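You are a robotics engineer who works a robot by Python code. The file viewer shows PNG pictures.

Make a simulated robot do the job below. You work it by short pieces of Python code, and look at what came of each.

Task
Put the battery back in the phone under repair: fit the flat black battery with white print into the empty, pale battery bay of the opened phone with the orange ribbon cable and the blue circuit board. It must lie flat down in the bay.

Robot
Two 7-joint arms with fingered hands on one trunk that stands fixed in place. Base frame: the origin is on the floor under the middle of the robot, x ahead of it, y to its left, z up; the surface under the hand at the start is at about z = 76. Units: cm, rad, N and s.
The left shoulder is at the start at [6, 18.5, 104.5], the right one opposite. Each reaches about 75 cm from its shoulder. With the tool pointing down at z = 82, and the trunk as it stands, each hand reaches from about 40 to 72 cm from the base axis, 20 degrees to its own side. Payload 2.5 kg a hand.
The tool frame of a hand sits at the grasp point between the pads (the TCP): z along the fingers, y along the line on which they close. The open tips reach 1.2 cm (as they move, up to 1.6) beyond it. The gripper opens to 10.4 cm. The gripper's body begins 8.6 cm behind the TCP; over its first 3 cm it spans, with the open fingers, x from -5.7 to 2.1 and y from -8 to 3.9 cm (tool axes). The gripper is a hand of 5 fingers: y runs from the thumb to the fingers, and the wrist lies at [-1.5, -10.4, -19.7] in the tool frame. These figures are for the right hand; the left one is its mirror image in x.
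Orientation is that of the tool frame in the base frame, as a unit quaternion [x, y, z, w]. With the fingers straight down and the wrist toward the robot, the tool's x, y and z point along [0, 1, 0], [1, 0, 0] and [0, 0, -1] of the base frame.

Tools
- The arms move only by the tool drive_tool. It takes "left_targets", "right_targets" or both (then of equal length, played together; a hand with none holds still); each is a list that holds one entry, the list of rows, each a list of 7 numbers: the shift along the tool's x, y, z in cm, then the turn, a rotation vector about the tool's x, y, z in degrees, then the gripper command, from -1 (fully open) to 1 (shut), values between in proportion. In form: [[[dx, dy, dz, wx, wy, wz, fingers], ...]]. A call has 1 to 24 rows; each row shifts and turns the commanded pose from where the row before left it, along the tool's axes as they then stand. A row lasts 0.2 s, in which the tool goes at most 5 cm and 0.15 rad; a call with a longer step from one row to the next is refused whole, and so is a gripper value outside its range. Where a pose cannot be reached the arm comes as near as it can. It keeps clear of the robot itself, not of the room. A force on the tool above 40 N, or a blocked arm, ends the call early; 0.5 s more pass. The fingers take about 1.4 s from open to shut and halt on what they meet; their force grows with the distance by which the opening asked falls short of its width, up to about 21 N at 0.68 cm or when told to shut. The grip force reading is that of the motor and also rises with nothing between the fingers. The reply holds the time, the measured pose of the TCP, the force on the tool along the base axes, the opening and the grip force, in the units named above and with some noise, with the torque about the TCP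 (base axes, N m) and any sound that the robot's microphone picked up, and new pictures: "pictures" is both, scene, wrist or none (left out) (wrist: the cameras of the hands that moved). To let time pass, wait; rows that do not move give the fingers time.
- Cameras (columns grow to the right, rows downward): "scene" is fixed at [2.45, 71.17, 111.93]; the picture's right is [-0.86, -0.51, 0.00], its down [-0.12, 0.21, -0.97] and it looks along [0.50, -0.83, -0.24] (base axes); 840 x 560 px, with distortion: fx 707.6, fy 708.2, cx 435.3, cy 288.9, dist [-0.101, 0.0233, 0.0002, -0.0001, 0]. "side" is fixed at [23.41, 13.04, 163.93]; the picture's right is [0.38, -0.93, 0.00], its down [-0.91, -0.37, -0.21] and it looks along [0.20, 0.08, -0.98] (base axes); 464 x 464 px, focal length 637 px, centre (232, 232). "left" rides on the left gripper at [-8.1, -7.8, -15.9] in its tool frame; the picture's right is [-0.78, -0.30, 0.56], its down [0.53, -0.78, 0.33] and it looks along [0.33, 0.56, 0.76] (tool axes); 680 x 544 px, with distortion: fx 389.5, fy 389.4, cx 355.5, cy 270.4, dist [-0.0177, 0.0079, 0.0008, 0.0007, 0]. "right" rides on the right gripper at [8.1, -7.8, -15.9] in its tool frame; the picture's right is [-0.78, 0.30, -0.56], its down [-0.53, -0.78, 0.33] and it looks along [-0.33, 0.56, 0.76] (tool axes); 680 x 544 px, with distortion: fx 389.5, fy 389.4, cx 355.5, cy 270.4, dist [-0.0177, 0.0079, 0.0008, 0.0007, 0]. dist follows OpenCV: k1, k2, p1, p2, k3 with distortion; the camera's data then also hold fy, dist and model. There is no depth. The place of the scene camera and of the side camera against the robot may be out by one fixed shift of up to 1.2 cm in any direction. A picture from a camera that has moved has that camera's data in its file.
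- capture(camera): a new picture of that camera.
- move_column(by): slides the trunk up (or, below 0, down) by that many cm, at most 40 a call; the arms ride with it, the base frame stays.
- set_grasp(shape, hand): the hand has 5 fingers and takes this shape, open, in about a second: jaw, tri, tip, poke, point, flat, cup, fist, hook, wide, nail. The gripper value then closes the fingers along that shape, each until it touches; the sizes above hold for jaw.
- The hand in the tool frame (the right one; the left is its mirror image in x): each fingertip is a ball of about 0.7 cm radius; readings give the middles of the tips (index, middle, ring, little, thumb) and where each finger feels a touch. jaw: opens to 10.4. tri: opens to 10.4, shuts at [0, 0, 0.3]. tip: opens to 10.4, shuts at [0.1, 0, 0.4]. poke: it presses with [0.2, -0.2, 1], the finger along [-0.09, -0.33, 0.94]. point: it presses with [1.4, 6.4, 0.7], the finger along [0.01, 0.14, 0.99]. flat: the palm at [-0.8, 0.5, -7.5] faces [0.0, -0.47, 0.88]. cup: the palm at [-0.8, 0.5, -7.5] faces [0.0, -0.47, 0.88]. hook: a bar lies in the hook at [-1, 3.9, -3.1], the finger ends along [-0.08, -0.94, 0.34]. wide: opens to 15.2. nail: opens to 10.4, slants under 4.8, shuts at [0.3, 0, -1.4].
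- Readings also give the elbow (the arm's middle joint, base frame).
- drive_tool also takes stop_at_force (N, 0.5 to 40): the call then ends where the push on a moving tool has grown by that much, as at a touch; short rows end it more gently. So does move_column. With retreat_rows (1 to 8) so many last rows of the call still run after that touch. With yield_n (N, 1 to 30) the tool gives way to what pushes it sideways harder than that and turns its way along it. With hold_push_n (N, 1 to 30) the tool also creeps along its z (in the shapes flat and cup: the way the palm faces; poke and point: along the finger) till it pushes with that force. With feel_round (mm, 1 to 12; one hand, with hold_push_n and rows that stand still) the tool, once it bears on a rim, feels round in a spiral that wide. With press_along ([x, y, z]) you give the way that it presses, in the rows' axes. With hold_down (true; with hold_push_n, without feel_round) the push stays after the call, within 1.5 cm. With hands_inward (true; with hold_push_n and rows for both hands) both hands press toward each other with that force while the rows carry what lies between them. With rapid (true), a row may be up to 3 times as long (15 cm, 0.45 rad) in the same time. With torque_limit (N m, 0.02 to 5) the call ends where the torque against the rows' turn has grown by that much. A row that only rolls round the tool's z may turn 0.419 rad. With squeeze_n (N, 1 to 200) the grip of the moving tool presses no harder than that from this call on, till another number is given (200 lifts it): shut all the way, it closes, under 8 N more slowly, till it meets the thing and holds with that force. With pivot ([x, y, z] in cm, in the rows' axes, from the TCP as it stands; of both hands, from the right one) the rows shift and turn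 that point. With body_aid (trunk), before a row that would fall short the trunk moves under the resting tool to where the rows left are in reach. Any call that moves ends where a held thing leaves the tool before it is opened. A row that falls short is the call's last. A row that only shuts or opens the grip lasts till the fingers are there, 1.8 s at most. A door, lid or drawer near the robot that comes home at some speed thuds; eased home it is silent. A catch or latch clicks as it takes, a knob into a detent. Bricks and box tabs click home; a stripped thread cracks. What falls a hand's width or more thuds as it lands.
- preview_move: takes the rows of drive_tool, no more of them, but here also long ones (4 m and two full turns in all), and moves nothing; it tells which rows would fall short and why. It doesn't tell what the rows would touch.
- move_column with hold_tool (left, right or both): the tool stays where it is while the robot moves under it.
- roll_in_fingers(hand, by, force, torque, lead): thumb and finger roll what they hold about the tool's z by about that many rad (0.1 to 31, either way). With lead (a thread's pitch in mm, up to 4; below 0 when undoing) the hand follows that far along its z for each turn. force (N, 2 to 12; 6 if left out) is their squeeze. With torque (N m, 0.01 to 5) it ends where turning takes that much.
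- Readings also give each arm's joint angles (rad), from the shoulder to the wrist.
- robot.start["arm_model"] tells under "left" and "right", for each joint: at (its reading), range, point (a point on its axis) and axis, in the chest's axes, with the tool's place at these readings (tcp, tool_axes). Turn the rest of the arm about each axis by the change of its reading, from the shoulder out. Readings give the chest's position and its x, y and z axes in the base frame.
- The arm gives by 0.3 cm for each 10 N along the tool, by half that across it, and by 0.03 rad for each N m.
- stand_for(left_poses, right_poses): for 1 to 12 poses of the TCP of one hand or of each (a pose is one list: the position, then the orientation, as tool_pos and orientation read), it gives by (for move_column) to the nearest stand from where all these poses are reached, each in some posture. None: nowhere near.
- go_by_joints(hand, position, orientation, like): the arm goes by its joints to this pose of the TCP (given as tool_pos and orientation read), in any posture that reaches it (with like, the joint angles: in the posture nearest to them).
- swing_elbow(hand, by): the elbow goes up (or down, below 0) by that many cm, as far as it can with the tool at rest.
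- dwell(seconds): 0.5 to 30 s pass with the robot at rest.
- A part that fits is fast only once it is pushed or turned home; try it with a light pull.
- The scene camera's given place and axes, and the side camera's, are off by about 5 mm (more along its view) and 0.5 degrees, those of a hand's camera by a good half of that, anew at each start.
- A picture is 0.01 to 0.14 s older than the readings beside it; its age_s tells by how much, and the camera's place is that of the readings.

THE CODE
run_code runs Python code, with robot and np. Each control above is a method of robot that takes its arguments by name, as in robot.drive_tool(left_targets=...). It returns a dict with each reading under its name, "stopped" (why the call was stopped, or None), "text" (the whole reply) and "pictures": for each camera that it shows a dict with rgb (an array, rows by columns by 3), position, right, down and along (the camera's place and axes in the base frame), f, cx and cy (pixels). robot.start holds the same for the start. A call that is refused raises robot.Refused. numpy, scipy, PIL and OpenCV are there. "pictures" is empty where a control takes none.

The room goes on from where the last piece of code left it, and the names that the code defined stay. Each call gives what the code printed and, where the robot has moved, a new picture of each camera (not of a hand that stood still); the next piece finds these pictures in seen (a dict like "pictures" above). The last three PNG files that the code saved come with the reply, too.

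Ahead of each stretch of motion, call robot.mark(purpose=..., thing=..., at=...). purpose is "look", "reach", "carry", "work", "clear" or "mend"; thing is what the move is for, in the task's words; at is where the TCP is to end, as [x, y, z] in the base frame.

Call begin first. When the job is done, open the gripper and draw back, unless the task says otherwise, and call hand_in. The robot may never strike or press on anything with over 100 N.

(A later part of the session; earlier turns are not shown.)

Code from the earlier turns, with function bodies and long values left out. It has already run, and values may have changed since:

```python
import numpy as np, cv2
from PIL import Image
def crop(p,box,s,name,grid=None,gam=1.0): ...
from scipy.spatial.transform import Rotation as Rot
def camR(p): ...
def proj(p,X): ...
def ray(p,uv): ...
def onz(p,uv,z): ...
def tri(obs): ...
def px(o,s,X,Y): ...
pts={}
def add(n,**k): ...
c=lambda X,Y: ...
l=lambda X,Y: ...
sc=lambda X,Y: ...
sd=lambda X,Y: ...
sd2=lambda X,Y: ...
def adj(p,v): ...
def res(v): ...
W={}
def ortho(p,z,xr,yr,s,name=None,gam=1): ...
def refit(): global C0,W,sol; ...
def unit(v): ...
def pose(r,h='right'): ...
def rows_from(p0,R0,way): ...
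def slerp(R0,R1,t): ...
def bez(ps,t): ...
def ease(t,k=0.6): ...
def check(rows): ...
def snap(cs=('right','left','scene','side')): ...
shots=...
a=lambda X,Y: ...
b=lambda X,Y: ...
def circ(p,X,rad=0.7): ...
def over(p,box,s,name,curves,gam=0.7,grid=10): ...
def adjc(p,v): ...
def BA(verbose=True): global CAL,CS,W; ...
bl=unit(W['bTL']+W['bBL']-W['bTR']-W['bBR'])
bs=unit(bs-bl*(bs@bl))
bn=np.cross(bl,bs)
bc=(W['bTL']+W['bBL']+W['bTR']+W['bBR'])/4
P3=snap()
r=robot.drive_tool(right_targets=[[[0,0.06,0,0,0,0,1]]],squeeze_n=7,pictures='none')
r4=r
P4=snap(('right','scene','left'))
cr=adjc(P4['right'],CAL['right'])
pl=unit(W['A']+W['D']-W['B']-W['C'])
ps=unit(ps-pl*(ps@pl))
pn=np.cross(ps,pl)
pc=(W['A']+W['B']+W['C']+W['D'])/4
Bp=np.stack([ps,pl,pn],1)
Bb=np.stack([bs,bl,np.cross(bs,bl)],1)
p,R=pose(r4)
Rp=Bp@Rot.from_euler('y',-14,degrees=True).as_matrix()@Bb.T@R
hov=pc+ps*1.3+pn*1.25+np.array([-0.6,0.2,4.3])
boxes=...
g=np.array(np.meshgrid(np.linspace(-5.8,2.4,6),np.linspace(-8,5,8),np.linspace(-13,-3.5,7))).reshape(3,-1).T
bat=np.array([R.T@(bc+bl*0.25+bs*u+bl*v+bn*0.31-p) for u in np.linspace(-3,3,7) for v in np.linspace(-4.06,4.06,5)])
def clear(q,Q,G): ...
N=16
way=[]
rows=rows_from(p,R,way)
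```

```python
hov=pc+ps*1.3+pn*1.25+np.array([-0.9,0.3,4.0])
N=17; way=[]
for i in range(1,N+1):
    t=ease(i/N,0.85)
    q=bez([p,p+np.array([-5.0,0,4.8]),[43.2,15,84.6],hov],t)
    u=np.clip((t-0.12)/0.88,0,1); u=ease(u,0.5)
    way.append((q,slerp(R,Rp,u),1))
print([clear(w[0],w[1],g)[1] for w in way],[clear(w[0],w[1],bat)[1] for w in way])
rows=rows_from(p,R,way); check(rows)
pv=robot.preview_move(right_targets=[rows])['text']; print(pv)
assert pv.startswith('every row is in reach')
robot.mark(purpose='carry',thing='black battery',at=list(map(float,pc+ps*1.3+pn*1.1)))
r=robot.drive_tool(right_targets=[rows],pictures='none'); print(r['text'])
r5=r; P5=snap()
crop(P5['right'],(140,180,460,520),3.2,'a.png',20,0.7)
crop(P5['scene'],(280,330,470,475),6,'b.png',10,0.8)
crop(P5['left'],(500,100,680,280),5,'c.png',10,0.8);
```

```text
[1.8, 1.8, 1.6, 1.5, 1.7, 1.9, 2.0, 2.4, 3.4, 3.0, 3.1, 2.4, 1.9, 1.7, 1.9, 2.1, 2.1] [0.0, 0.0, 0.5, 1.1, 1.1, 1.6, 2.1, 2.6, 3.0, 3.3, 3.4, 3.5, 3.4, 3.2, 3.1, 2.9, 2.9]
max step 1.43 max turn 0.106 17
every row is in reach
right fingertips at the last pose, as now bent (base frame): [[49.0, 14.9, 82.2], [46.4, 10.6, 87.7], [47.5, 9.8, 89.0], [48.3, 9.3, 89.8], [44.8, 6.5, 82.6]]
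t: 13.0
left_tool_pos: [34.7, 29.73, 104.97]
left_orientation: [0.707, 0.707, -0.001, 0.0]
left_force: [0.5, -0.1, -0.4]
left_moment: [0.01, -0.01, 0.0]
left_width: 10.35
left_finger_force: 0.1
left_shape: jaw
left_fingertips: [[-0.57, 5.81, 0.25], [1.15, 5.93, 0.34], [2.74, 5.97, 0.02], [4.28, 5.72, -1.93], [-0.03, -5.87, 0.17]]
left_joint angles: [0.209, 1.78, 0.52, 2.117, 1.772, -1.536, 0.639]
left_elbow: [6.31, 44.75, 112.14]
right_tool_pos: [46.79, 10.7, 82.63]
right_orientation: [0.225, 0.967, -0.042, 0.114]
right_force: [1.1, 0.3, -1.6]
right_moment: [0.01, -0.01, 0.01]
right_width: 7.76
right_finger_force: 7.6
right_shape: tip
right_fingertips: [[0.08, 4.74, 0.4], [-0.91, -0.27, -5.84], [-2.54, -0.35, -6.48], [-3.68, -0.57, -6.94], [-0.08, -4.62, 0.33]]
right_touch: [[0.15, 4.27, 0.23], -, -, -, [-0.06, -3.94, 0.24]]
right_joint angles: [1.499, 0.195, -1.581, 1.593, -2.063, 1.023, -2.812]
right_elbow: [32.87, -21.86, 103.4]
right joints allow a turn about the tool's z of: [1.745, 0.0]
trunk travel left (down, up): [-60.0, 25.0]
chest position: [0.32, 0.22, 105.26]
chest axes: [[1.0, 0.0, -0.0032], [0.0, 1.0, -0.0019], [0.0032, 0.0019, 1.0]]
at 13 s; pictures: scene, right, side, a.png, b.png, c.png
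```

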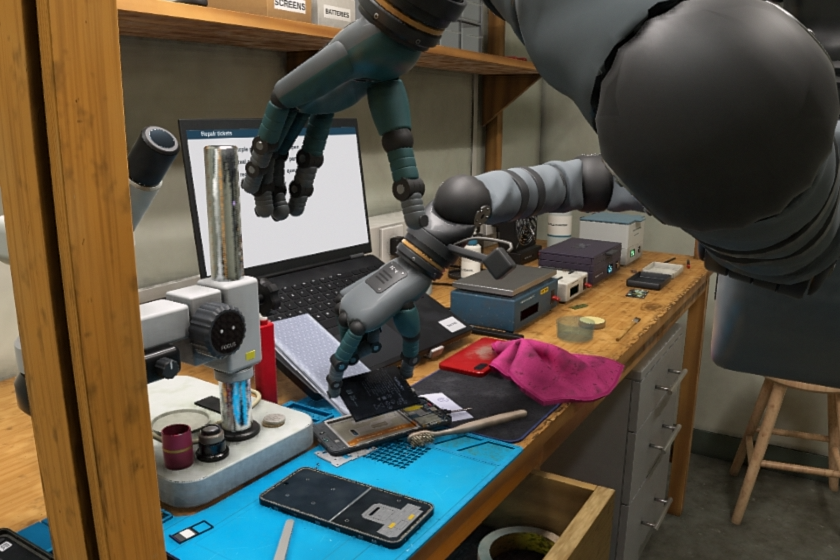

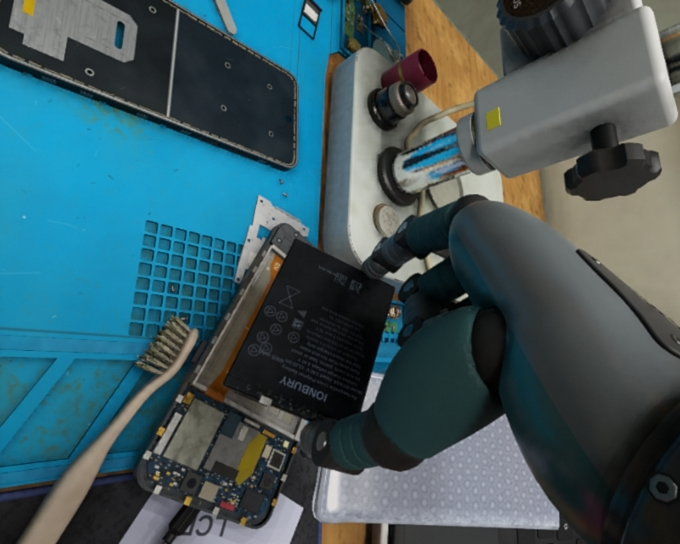

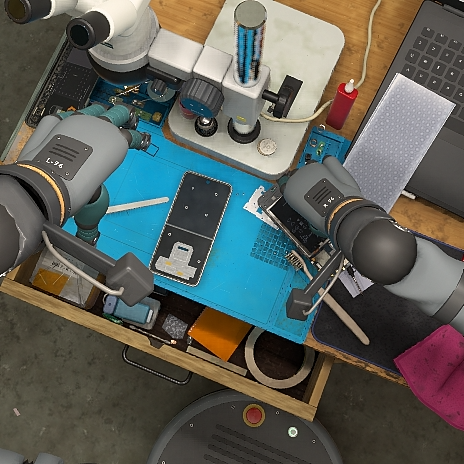

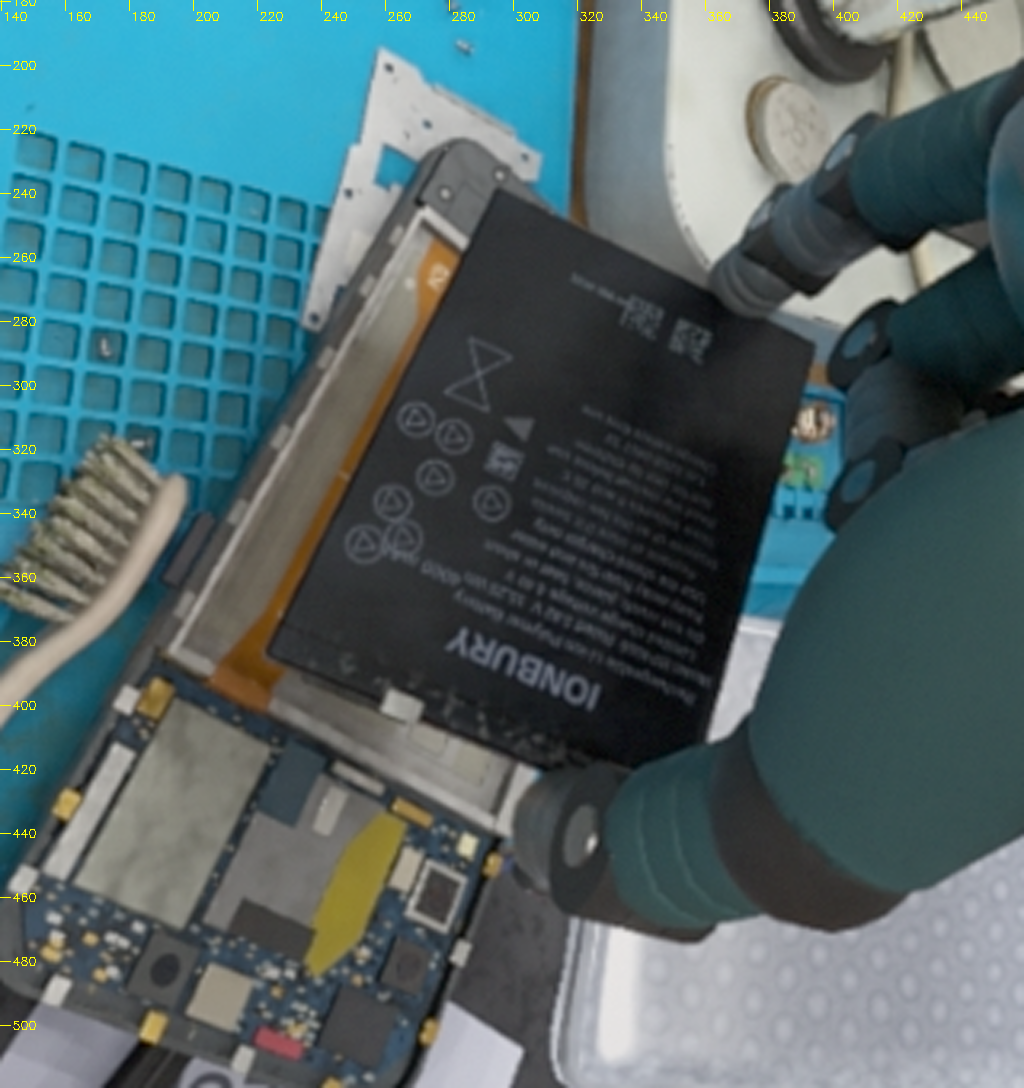

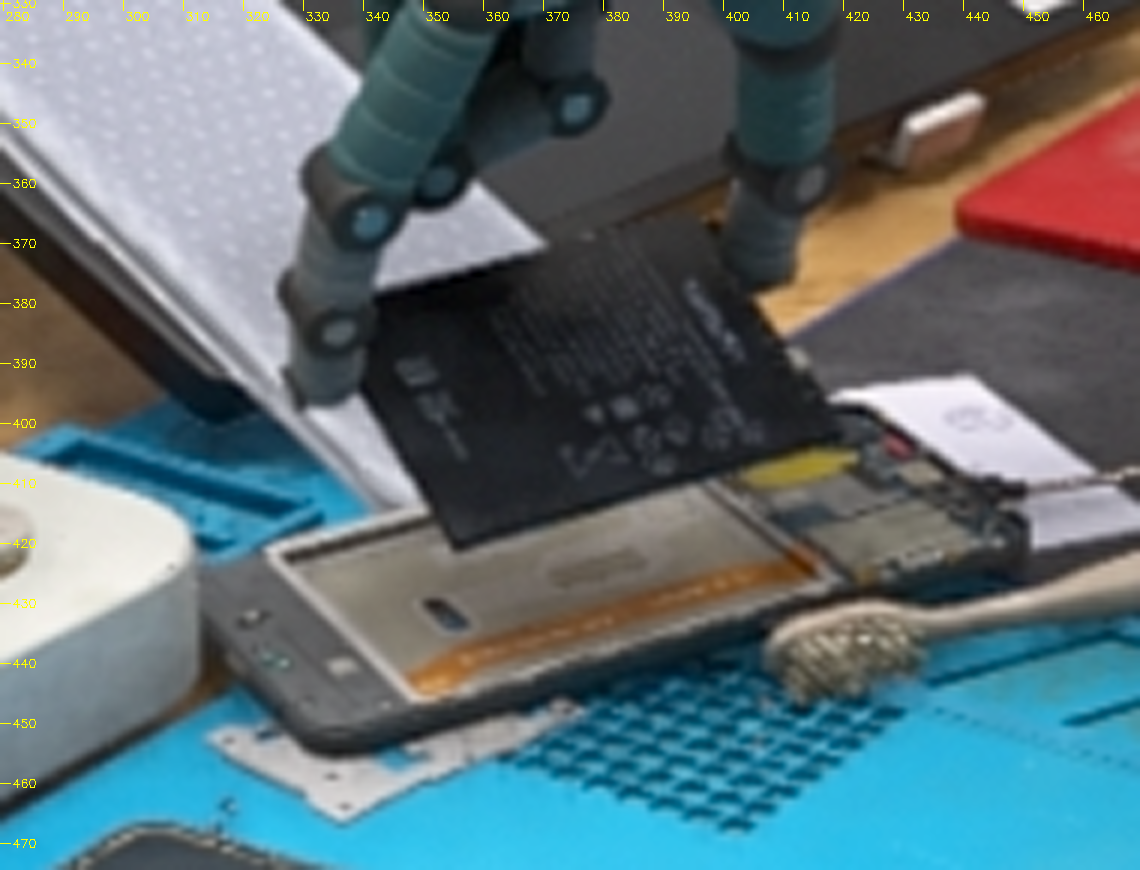

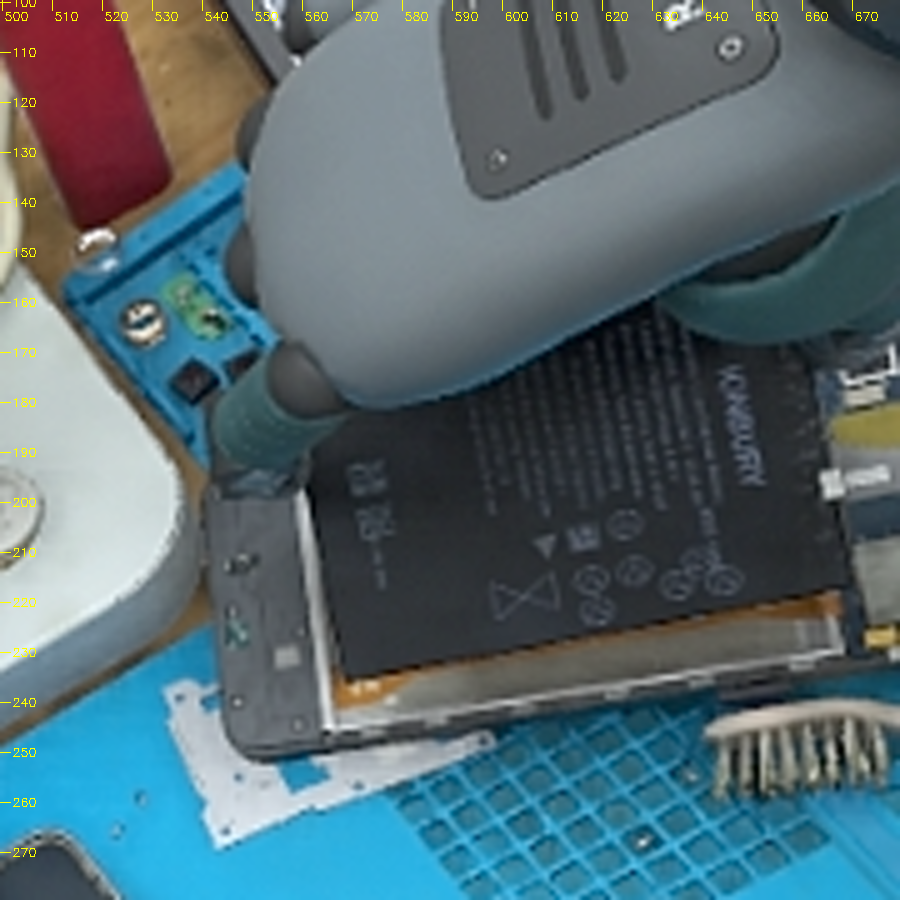

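```python
crop(P5['right'],(235,185,345,305),9,'a.png',10,0.7)
crop(P5['right'],(170,330,320,460),7.5,'b.png',10,0.7)
crop(P5['scene'],(315,355,435,455),10,'c.png',10,0.6);
```

```text
at 13 s; pictures: a.png, b.png, c.png
```

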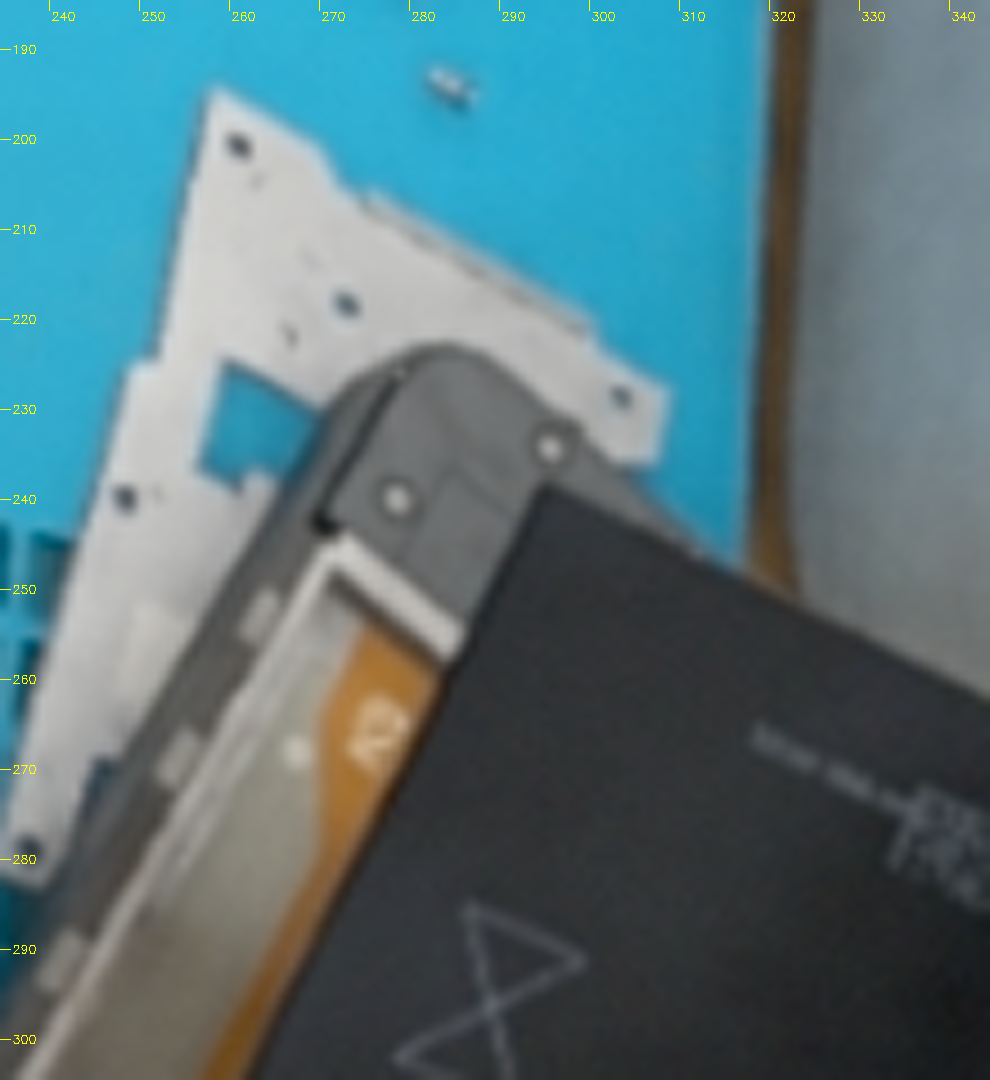

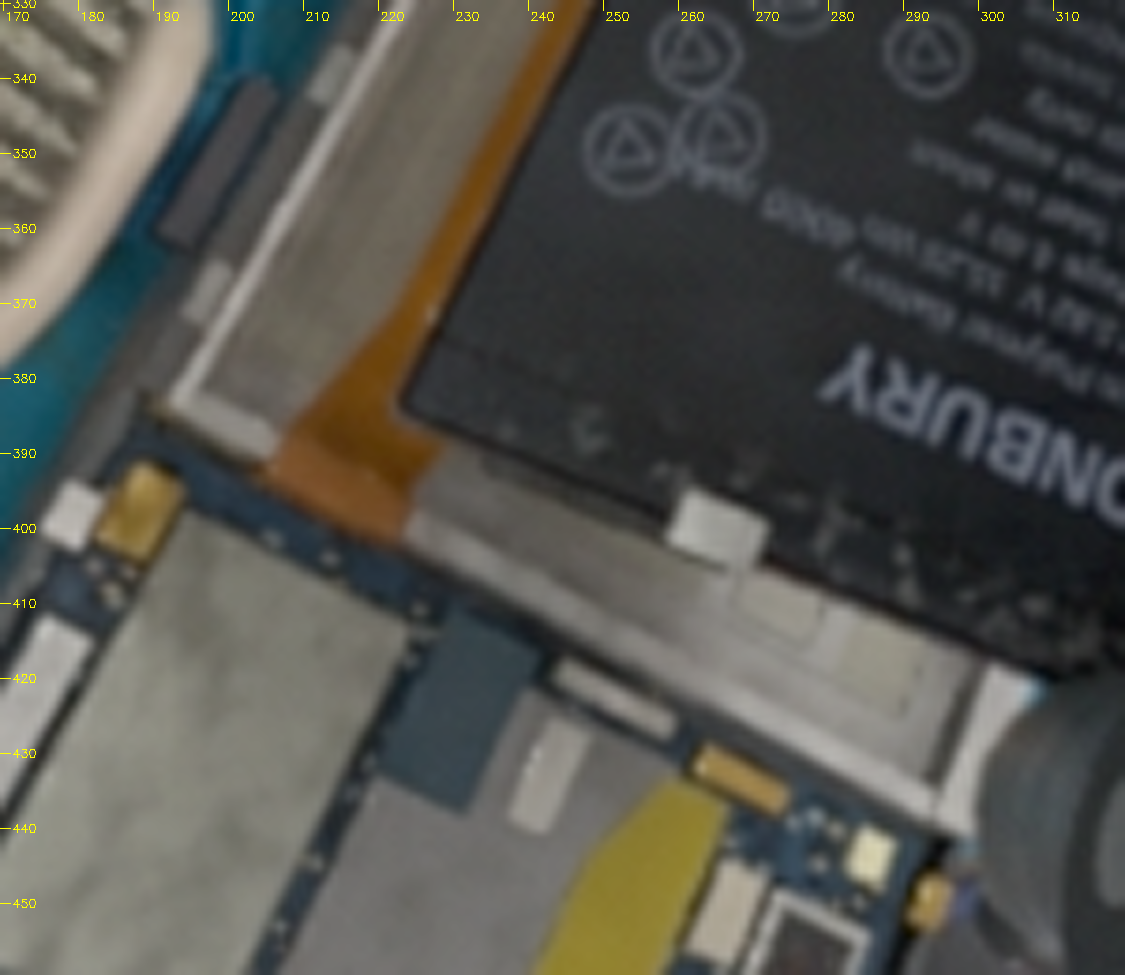

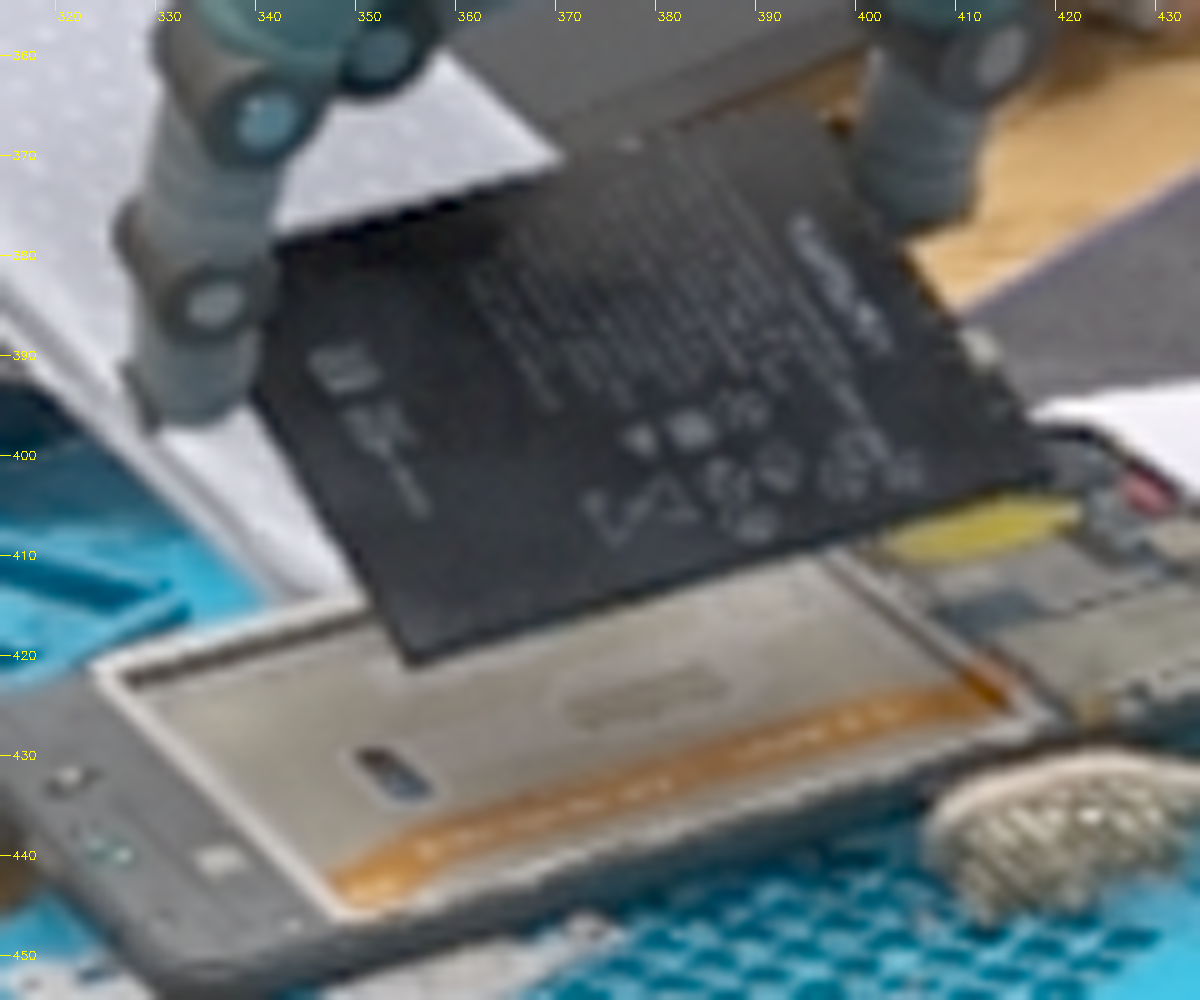

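```python
shots['r5']=('right',P5['right']); shots['l5']=('left',P5['left'])
a=lambda X,Y:px((235,185),9,X,Y); b=lambda X,Y:px((170,330),7.5,X,Y); c=lambda X,Y:px((140,180),3.2,X,Y)
l5=lambda X,Y:px((500,100),5,X,Y); s5=lambda X,Y:px((315,355),10,X,Y); b2=lambda X,Y:px((0,340),5,X,Y); l0=lambda X,Y:px((535,155),9,X,Y); sd0=lambda X,Y:px((252,165),9,X,Y)
for n,uv in dict(plate=a(239,146),scr1=a(450,87),D=a(338,531),C=b(160,412),B=b(962,840),yd=b(871,858),cam=c(436,897),red=c(280,1044),beige=c(221,997)).items(): pts[n]['r5']=uv
for n,uv in dict(sq=l5(287,656),plate=l5(226,830),scr1=l5(140,797),green=l5(236,631)).items(): pts[n]['l5']=uv
add('sc1',r5=a(397,498),r2=b2(798,452),left=l0(230,809),side=sd0(122,374),l5=l5(297,724))
add('sc2',r5=a(550,447),r2=b2(897,401),left=l0(114,769),side=sd0(105,285),l5=l5(235,701))
add('h2',r5=a(622,397),r2=b2(927,317),side=sd0(86,209))
add('h3',r5=a(125,497),r2=b2(617,406),side=sd0(93,481),left=l0(333,922))
add('gold',r5=b(140,511),side=sd0(558,851))
# held battery, same instant in three cameras
add('hBL',r5=a(540,482),l5=l5(346,678),scene=s5(408,668))
add('hBR',r5=b(397,408),l5=l5(847,590),scene=s5(1075,470))
add('hsq',r5=c(504,461),l5=l5(583,538),scene=s5(691,428))
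add('htri',r5=c(520,427),l5=l5(546,545),scene=s5(640,438))
add('hqr',r5=c(690,340),l5=l5(367,477),scene=s5(341,367))
add('hx',r5=a(493,1003),l5=l5(526,597),scene=s5(642,508))
add('hc4',r5=b(928,53),l5=l5(625,524),scene=s5(742,410))
add('hc6',r5=b(630,150),l5=l5(725,579),scene=s5(903,470))
add('hc1',r5=c(416,419),l5=l5(596,610),scene=s5(756,525))
add('hcon',r5=b(718,530),l5=l5(833,484),scene=s5(980,348))
BA(False)
pl=unit(W['A']+W['D']-W['B']-W['C']); ps=W['A']+W['B']-W['C']-W['D']; ps=unit(ps-pl*(ps@pl)); pn=np.cross(ps,pl); pc=(W['A']+W['B']+W['C']+W['D'])/4
Bp=np.stack([ps,pl,pn],1); print(Bp,pc)
for n in W:
    if n[0]=='h' or n in('A','B','C','D','rect','patch','pillk','pillb','sq','sc1','sc2','yd','cam','beige','gold'):
        print(n,W[n].round(2),((W[n]-pc)@Bp).round(2),{s:float(np.abs(proj(CS[s],W[n])[0]-uv).max().round(1)) for s,uv in pts[n].items()})
def rect(cam,o,B,h,ur,vr,s,gam=0.8,step=1):
    us=np.arange(ur[1],ur[0],-1/s); vs=np.arange(vr[1],vr[0],-1/s)
    U,V=np.meshgrid(us,vs,indexing='ij')
    X=o+np.stack([U.ravel(),V.ravel(),np.full(U.size,h)],1)@B.T
    uv=proj(cam,X).reshape(*U.shape,2).astype(np.float32)
    im=cv2.remap((255*(cam['rgb']/255.)**gam).astype(np.uint8),uv[...,0],uv[...,1],cv2.INTER_CUBIC).copy()
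    for u in np.arange(np.ceil(ur[0]),ur[1],step):
        for v in np.arange(np.ceil(vr[0]),vr[1],step): cv2.circle(im,(int(round((vr[1]-v)*s)),int(round((ur[1]-u)*s))),1,(255,0,0),-1)
    return im
Image.fromarray(rect(CS['r5'],pc,Bp,0,(-4.5,4.5),(-5.5,5.5),100)).save('a.png')
Image.fromarray(rect(CS['left'],pc,Bp,0,(-4.5,4.5),(-5.5,5.5),100,1.5)).save('b.png')
Image.fromarray(rect(CS['r2'],pc,Bp,0,(-4.5,4.5),(-5.5,5.5),100,1)).save('c.png')
```

```text
scene [ 0.11 -0.06 -0.45] [-0.14 -0.02 -0.68]
side [ 0.23  0.11 -0.1 ] [-0.03  0.04 -0.12]
left [-0.23 -0.   -0.35] [-0.03  0.08  0.08]
right [0.01 0.16 0.37] [-0.04 -0.02  0.  ]
[[ 0.89109447  0.45206849 -0.03980853]
 [-0.45005137  0.89157039  0.05055683]
 [ 0.05834726 -0.02713503  0.9979275 ]] [46.52938924 10.94500045 77.34551923]
A [51.62 13.37 77.4 ] [ 3.45  4.46 -0.03] {'scene': 0.4, 'left': 0.3, 'side': 0.2, 'r2': 0.1}
B [47.59  5.4  77.7 ] [ 3.46 -4.48  0.03] {'scene': 0.3, 'left': 0.4, 'side': 0.3, 'right': 0.2, 'r5': 0.4}
C [41.42  8.51 77.24] [-3.46 -4.47 -0.03] {'scene': 0.2, 'left': 0.3, 'side': 0.5, 'r5': 0.2}
D [45.49 16.5  77.05] [-3.45  4.49  0.03] {'scene': 0.2, 'left': 0.4, 'side': 0.1, 'r2': 0.4, 'r5': 0.9}
sq [47.45 16.19 77.18] [-1.55  5.1   0.07] {'scene': 0.2, 'left': 0.1, 'side': 0.0, 'r2': 0.1, 'l5': 0.1}
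pillk [47.86 12.87 76.93] [ 0.3   2.33 -0.37] {'scene': 0.0, 'left': 0.2, 'side': 0.2, 'r2': 0.0}
pillb [47.11 13.24 76.94] [-0.54  2.32 -0.31] {'scene': 0.4, 'left': 0.1, 'side': 0.3, 'r2': 0.1}
rect [46.08 10.06 77.07] [-0.02 -0.99 -0.3 ] {'scene': 0.0, 'left': 0.0, 'side': 0.0}
patch [48.53 10.4  77.11] [ 2.02  0.42 -0.34] {'scene': 0.1, 'left': 0.1, 'side': 0.1}
cam [46.27  4.62 77.54] [ 2.63 -5.76 -0.11] {'right': 0.2, 'side': 0.1, 'left': 0.1, 'r5': 0.1}
beige [42.65  3.78 77.54] [-0.22 -8.15 -0.01] {'right': 0.2, 'side': 0.1, 'scene': 0.4, 'r5': 0.2}
yd [46.85  5.34 77.56] [ 2.82 -4.86 -0.08] {'right': 0.1, 'side': 0.1, 'left': 0.1, 'r5': 0.1}
sc1 [45.9  16.87 77.13] [-3.23  5.    0.11] {'r5': 0.2, 'r2': 0.1, 'left': 0.3, 'side': 0.2, 'l5': 0.4}
sc2 [47.16 17.59 77.11] [-2.44  6.22  0.07] {'r5': 0.1, 'r2': 0.0, 'left': 0.1, 'side': 0.2, 'l5': 0.2}
h2 [48.34 18.48 76.4 ] [-1.83  7.56 -0.64] {'r5': 0.1, 'r2': 0.1, 'side': 0.7}
h3 [44.28 16.65 76.42] [-4.63  4.1  -0.55] {'r5': 0.2, 'r2': 0.1, 'side': 0.1, 'left': 0.2}
gold [41.36  7.91 77.24] [-3.24 -5.04 -0.05] {'r5': 0.1, 'side': 0.3}
hBL [44.94 16.02 80.05] [-3.54  3.74  3.02] {'r5': 0.3, 'l5': 0.8, 'scene': 0.4}
hBR [41.34  8.62 80.44] [-3.39 -4.5   3.18] {'r5': 0.2, 'l5': 1.1, 'scene': 1.4}
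hsq [44.49 11.35 81.2 ] [-1.77 -0.66  3.94] {'r5': 0.1, 'l5': 0.2, 'scene': 0.1}
htri [44.77 11.89 81.19] [-1.77 -0.05  3.95] {'r5': 0.1, 'l5': 0.3, 'scene': 0.3}
hqr [47.62 13.58 81.99] [0.06 2.72 4.72] {'r5': 0.1, 'l5': 0.1, 'scene': 0.3}
hx [44.22 12.69 80.82] [-2.64  0.42  3.65] {'r5': 0.2, 'l5': 0.2, 'scene': 0.2}
hc4 [44.26 10.72 81.26] [-1.69 -1.34  3.99] {'r5': 0.0, 'l5': 0.0, 'scene': 0.1}
hc6 [42.54 10.06 80.71] [-2.96 -2.69  3.47] {'r5': 0.1, 'l5': 0.3, 'scene': 0.1}
hc1 [43.34 11.9  80.55] [-3.09 -0.67  3.37] {'r5': 0.1, 'l5': 0.2, 'scene': 0.7}
hcon [42.85  7.95 81.39] [-1.69 -4.44  4.03] {'r5': 0.1, 'l5': 0.3, 'scene': 0.2}
at 13 s; pictures: a.png, b.png, c.png
```

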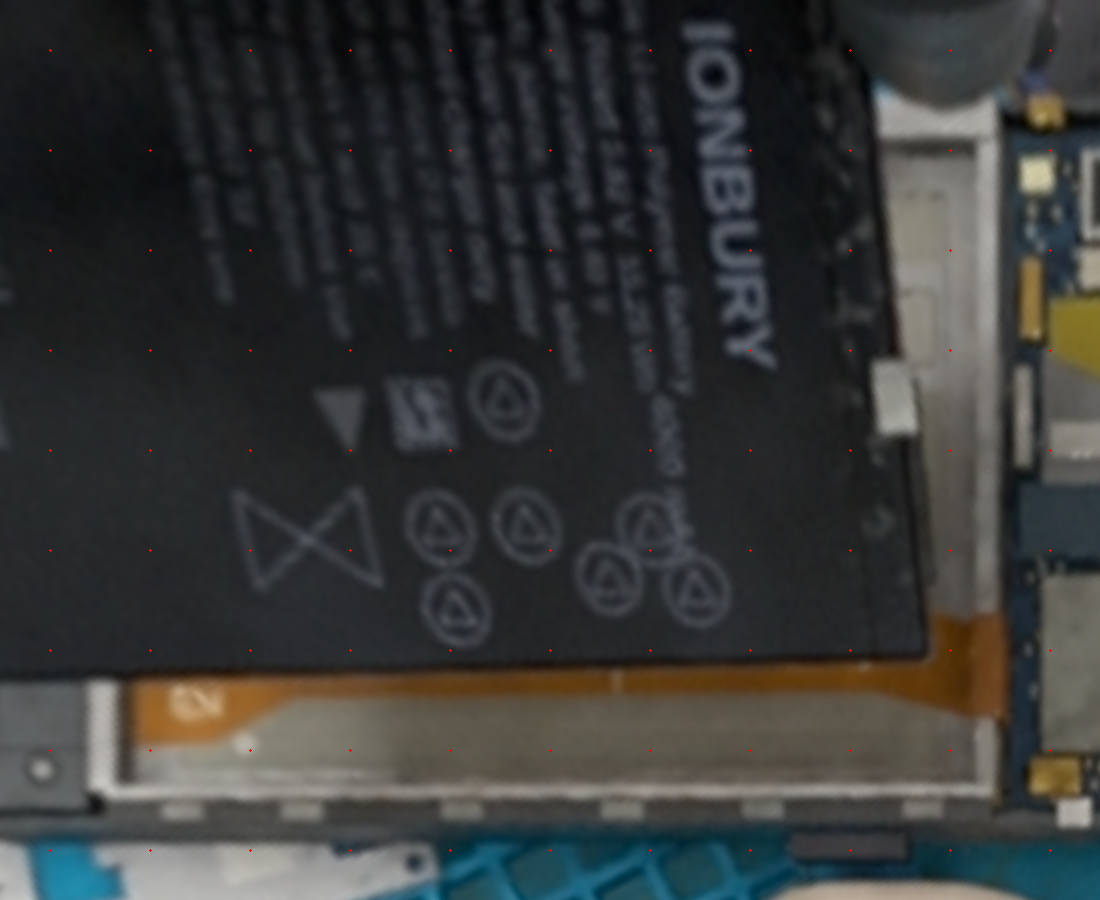

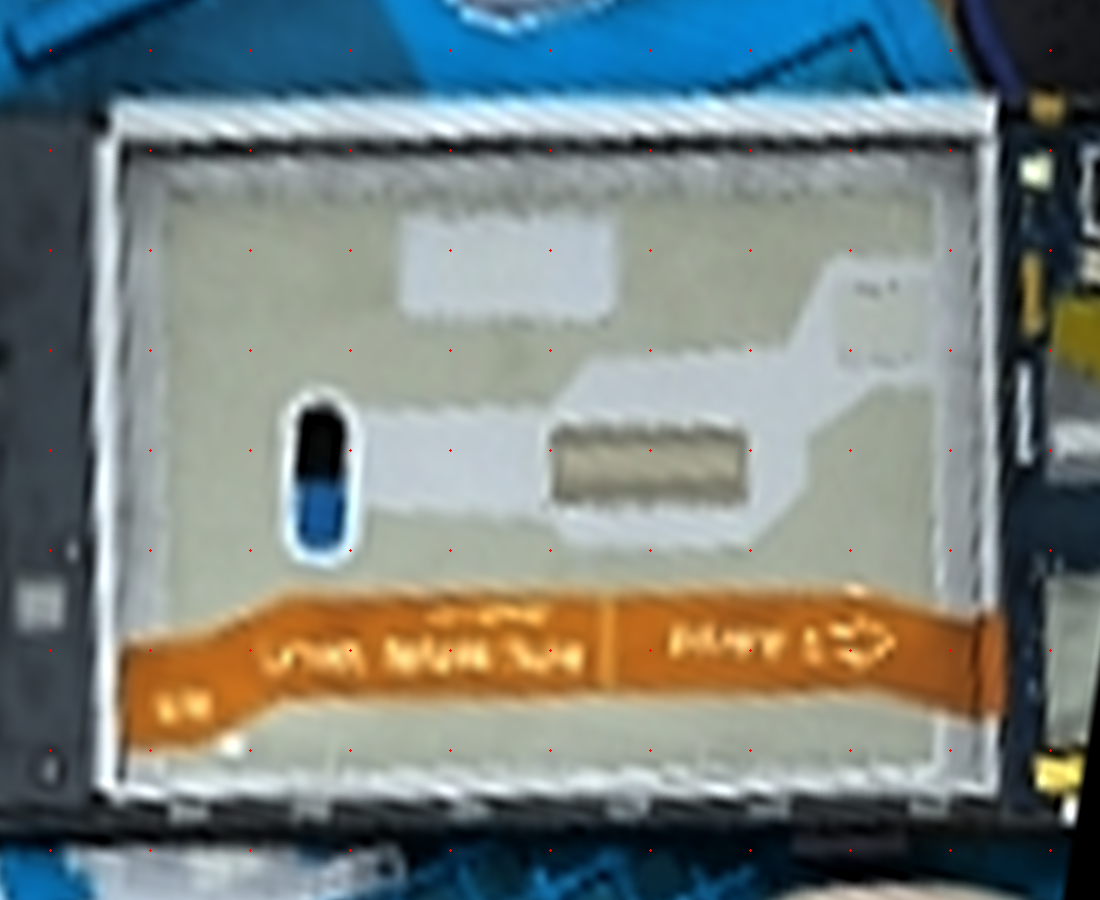

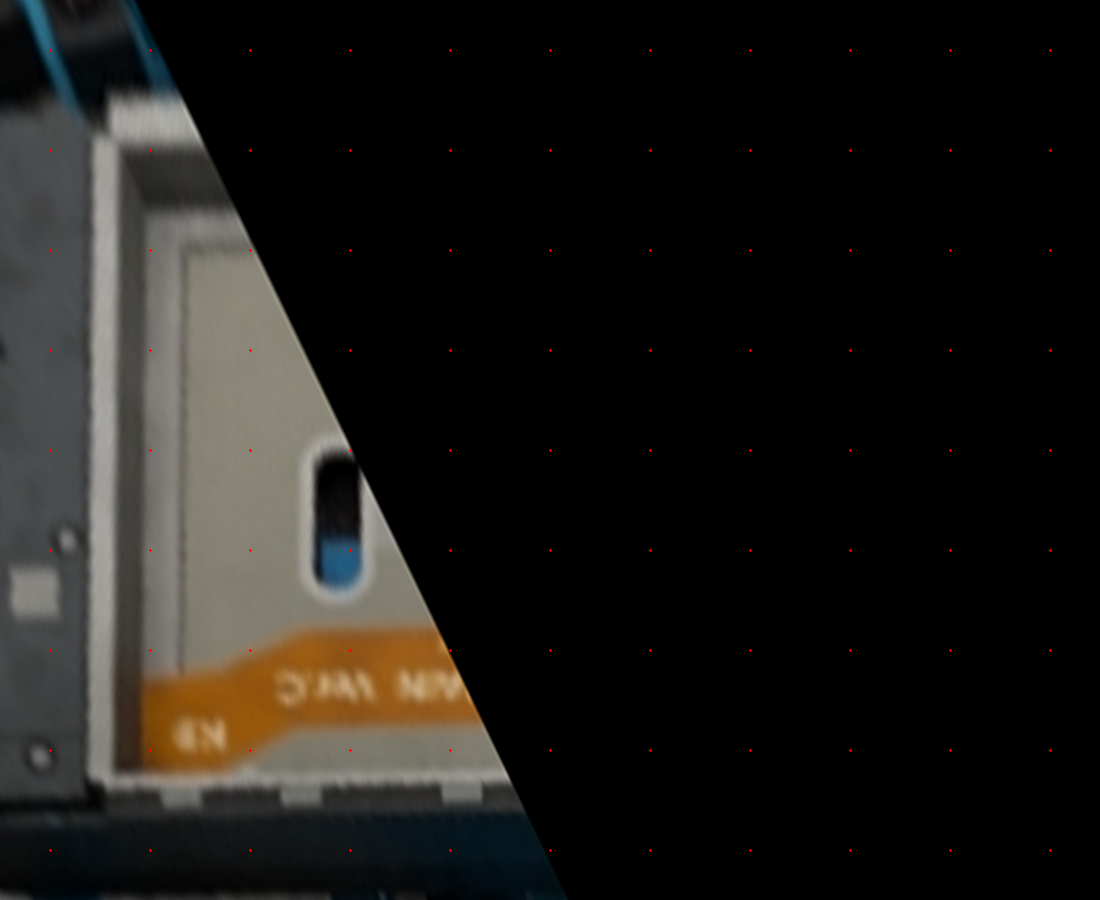

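```python
Hn=['hsq','htri','hqr','hx','hc4','hc6','hc1']
X=np.array([W[n] for n in Hn]); m=X.mean(0); n_=np.linalg.svd(X-m)[2][2]; n_*=np.sign(n_[2])
print('plane resid',((X-m)@n_).round(3),n_@Bp)
hl=W['hBL']-W['hBR']; hl=unit(hl-n_*(hl@n_)); hs=np.cross(hl,n_)
Bh=np.stack([hs,hl,n_],1); mid=(W['hBL']+W['hBR'])/2; mid-=n_*((mid-m)@n_); hc=mid+hs*3.0
print(Bh.T@Bp)
Image.fromarray(rect(CS['r5'],hc,Bh,0,(-3.5,3.5),(-5,5),110,0.55)).save('a.png')
bl=unit(W['bTL']+W['bBL']-W['bTR']-W['bBR']); bs=W['bTL']+W['bTR']-W['bBL']-W['bBR']; bs=unit(bs-bl*(bs@bl))
bc=(W['bTL']+W['bBL']+W['bTR']+W['bBR'])/4; Bb=np.stack([bs,bl,np.cross(bs,bl)],1)
Image.fromarray(rect(CS['r2'],bc,Bb,0.08,(-3.5,3.5),(-5,5),110,0.55)).save('b.png')
Image.fromarray(rect(CS['l5'],hc,Bh,0,(-3.5,3.5),(-5,5),110,0.7)).save('c.png')
p,R=pose(r5)
for t in (0,4): print(((p+R@np.array(r5['right_fingertips'][t])-hc)@Bh).round(2), ((p+R@np.array(r5['right_touch'][t] if len(r5['right_touch'])==5 else [0,0,0])-hc)@Bh).round(2))
print([((W[n]-hc)@Bh).round(2) for n in Hn+['hBL','hBR','hcon']])
```

```text
plane resid [-0.009 -0.005 -0.002  0.038  0.004  0.014 -0.04 ] [-0.37945944 -0.00524689  0.9251935 ]
[[ 0.92487878  0.02453812  0.37946952]
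 [-0.02469354  0.99968513 -0.00445849]
 [-0.37945944 -0.00524689  0.9251935 ]]
[ 1.55  4.77 -0.12] [1.5  4.3  0.06]
[ 1.57 -4.59 -0.04] [ 1.58 -3.91  0.05]
[array([-1.12, -0.32, -0.01]), array([-1.09,  0.28, -0.  ]), array([ 0.95,  3.01, -0.  ]), array([-2.  ,  0.78,  0.04]), array([-1.04, -1.  ,  0.  ]), array([-2.44, -2.32,  0.01]), array([-2.55, -0.3 , -0.04]), array([-3.  ,  4.12, -0.22]), array([-3.  , -4.12, -0.08]), array([-1.1 , -4.1 ,  0.06])]
at 13 s; pictures: a.png, b.png, c.png
```

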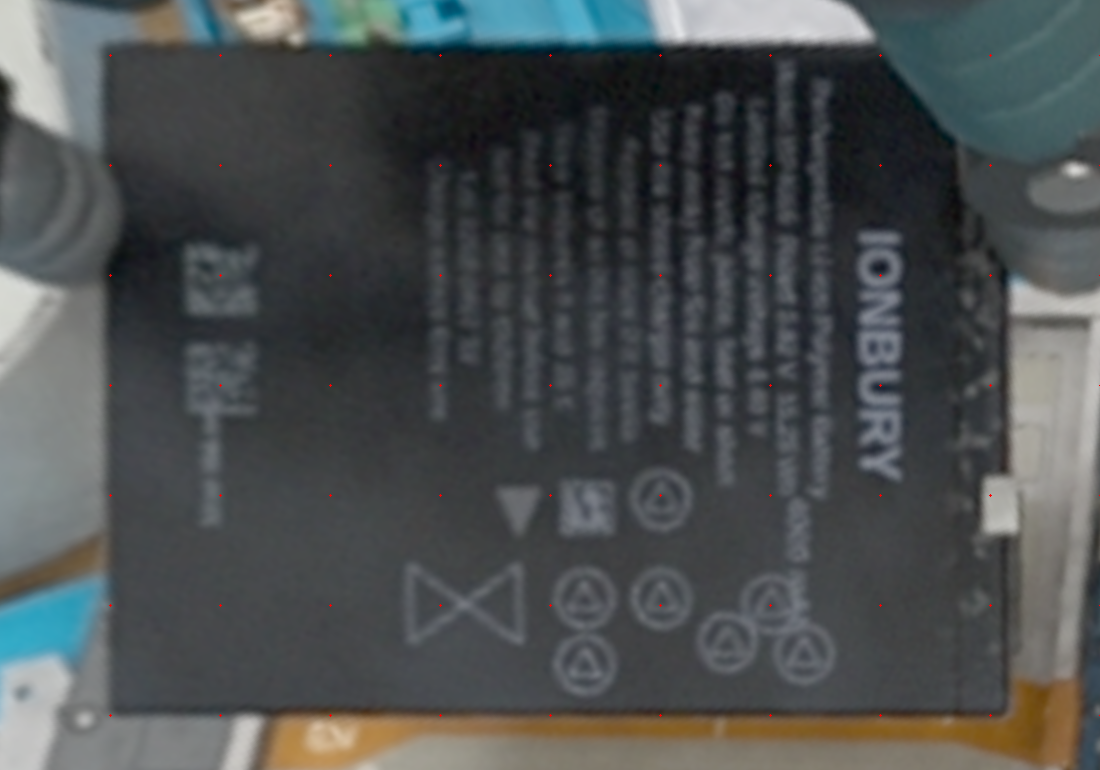

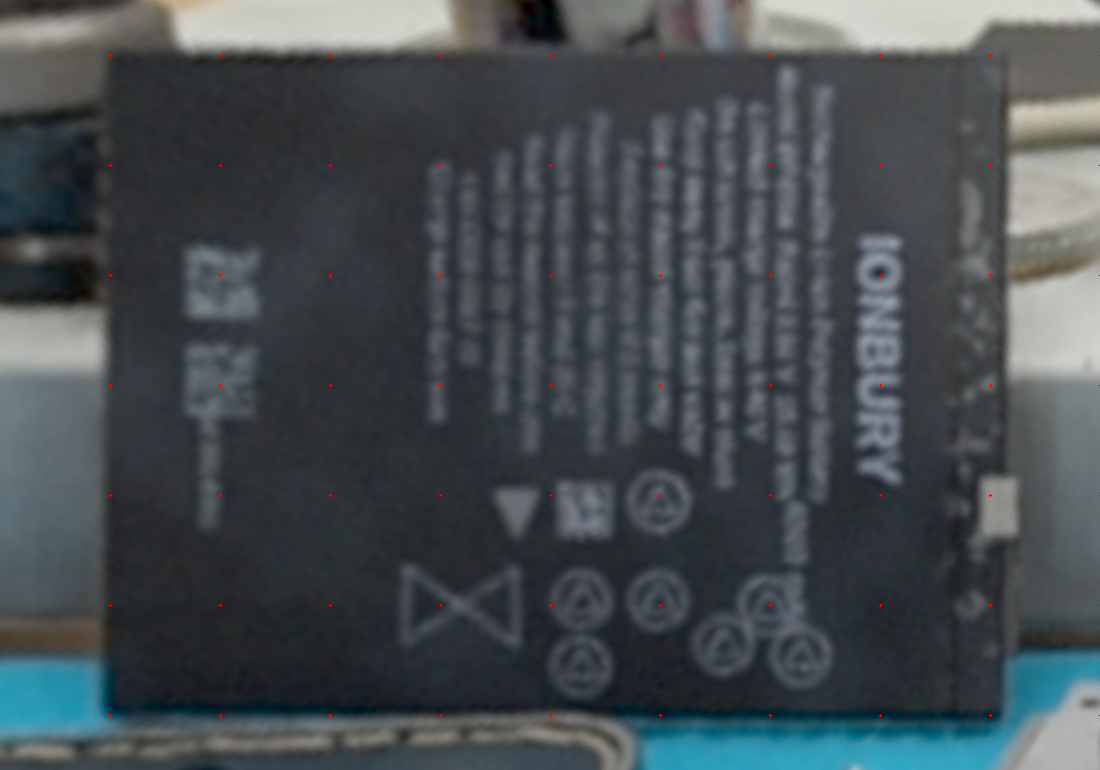

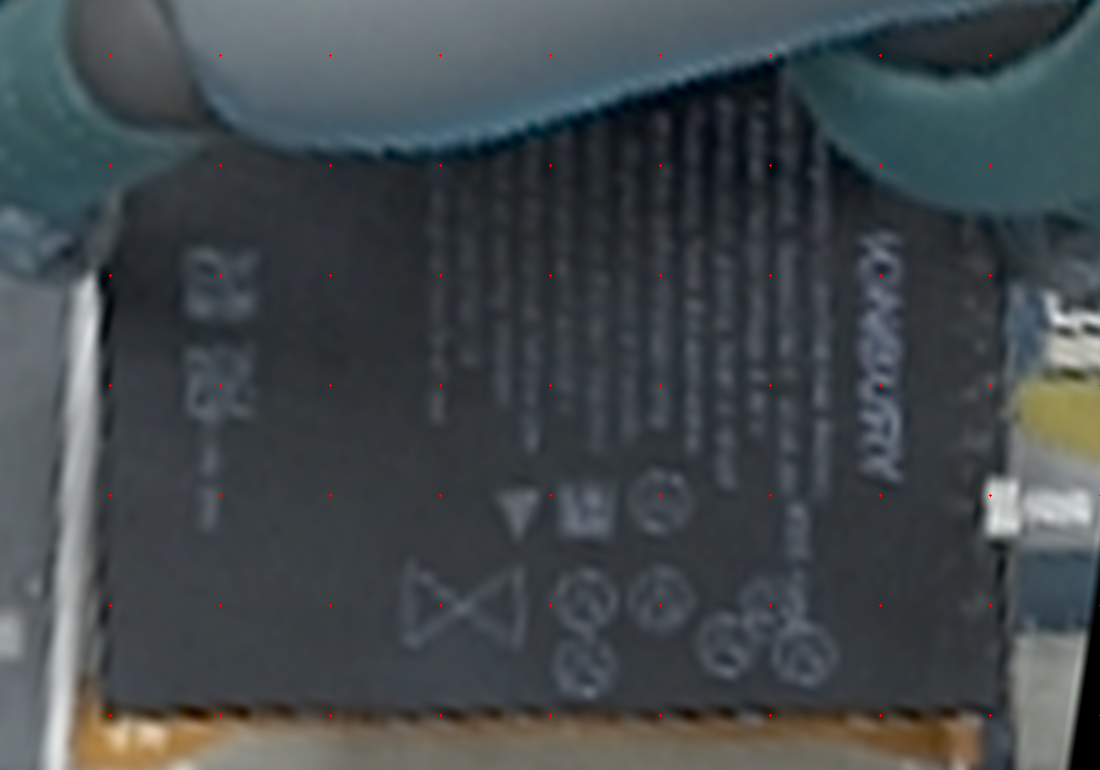

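```python
def target(r,hc,Bh,phi,h,u0=-3.15,v0=0.035):
    p,R=pose(r)
    Bt=Bp@Rot.from_euler('y',-phi,degrees=True).as_matrix()
    e=np.array([-2.98,-0.09,-0.39])
    et=pc+Bp@np.array([u0,v0,h])
    D=Bt@Bh.T
    return et+D@(p-(hc+Bh@e)),D@R
q1,Q1=target(r5,hc,Bh,13,0.15)
p,R=pose(r5)
print(q1,R.T@(q1-p),Rot.from_matrix(R.T@Q1).as_rotvec(degrees=True))
N=8; way=[]
for i in range(1,N+1):
    t=ease(i/N,0.9); u=min(1,t*1.15)
    d=q1-p; dn=pn*(d@pn)
    way.append((p+dn*t+(d-dn)*u,slerp(R,Q1,u),1))
print([clear(w[0],w[1],g) for w in way])
rows=rows_from(p,R,way); check(rows)
pv=robot.preview_move(right_targets=[rows])['text']; print(pv)
assert pv.startswith('every row is in reach')
r=robot.drive_tool(right_targets=[rows],stop_at_force=4,pictures='none'); print(r['text'])
r6=r; P6=snap()
print(q1,Rot.from_matrix(Q1).as_quat())
crop(P6['right'],(190,200,420,470),4,'a.png',10,0.6)
crop(P6['scene'],(300,370,450,465),8,'b.png',10,0.7)
crop(P6['left'],(535,155,680,260),8,'c.png',10,0.8);
```

```text
[47.58771938 10.63727465 79.24419672] [0.08715037 0.39972456 3.45493555] [0.0416352  9.30543697 1.42773852]
[('clamp', 2.2), ('clamp', 2.2), ('clamp', 2.2), ('clamp', 2.1), ('clamp', 2.1), ('clamp', 2.0), ('clamp', 2.0), ('clamp', 2.0)]
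max step 0.65 max turn 0.035 8
every row is in reach
right fingertips at the last pose, as now bent (base frame): [[49.7, 14.8, 78.8], [47.9, 10.3, 85.2], [49.3, 9.5, 86.0], [50.2, 8.8, 86.6], [45.5, 6.5, 79.1]]
t: 15.2
left_tool_pos: [34.7, 29.73, 104.97]
left_orientation: [0.707, 0.707, -0.001, 0.0]
left_force: [-0.6, 0.6, -0.3]
left_moment: [0.02, -0.02, 0.04]
left_width: 10.35
left_finger_force: 0.0
left_shape: jaw
left_fingertips: [[-0.57, 5.81, 0.25], [1.15, 5.93, 0.34], [2.74, 5.97, 0.02], [4.28, 5.72, -1.93], [-0.03, -5.87, 0.17]]
left_joint angles: [0.211, 1.78, 0.52, 2.117, 1.772, -1.536, 0.639]
left_elbow: [6.31, 44.75, 112.14]
right_tool_pos: [47.69, 10.61, 79.26]
right_orientation: [0.24, 0.97, -0.023, 0.035]
right_force: [-0.9, 0.3, 0.3]
right_moment: [0.02, 0.01, 0.02]
right_width: 7.68
right_finger_force: 7.4
right_shape: tip
right_fingertips: [[0.02, 4.76, 0.39], [-0.91, -0.27, -5.84], [-2.54, -0.35, -6.48], [-3.68, -0.57, -6.94], [0.13, -4.58, 0.25]]
right_touch: [[-0.04, 4.3, 0.35], -, -, -, [0.07, -3.96, 0.28]]
right_joint angles: [1.405, 0.195, -1.562, 1.435, -1.927, 0.929, -2.939]
right_elbow: [32.41, -21.62, 100.85]
right joints allow a turn about the tool's z of: [1.745, 0.0]
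trunk travel left (down, up): [-60.8, 24.2]
chest position: [0.33, 0.22, 105.26]
chest axes: [[1.0, 0.0, -0.0033], [0.0, 1.0, -0.0019], [0.0033, 0.0019, 1.0]]
[47.58771938 10.63727465 79.24419672] [ 0.23966712  0.96994007 -0.02253454  0.03561092]
at 15 s; pictures: scene, right, side, a.png, b.png, c.png
```

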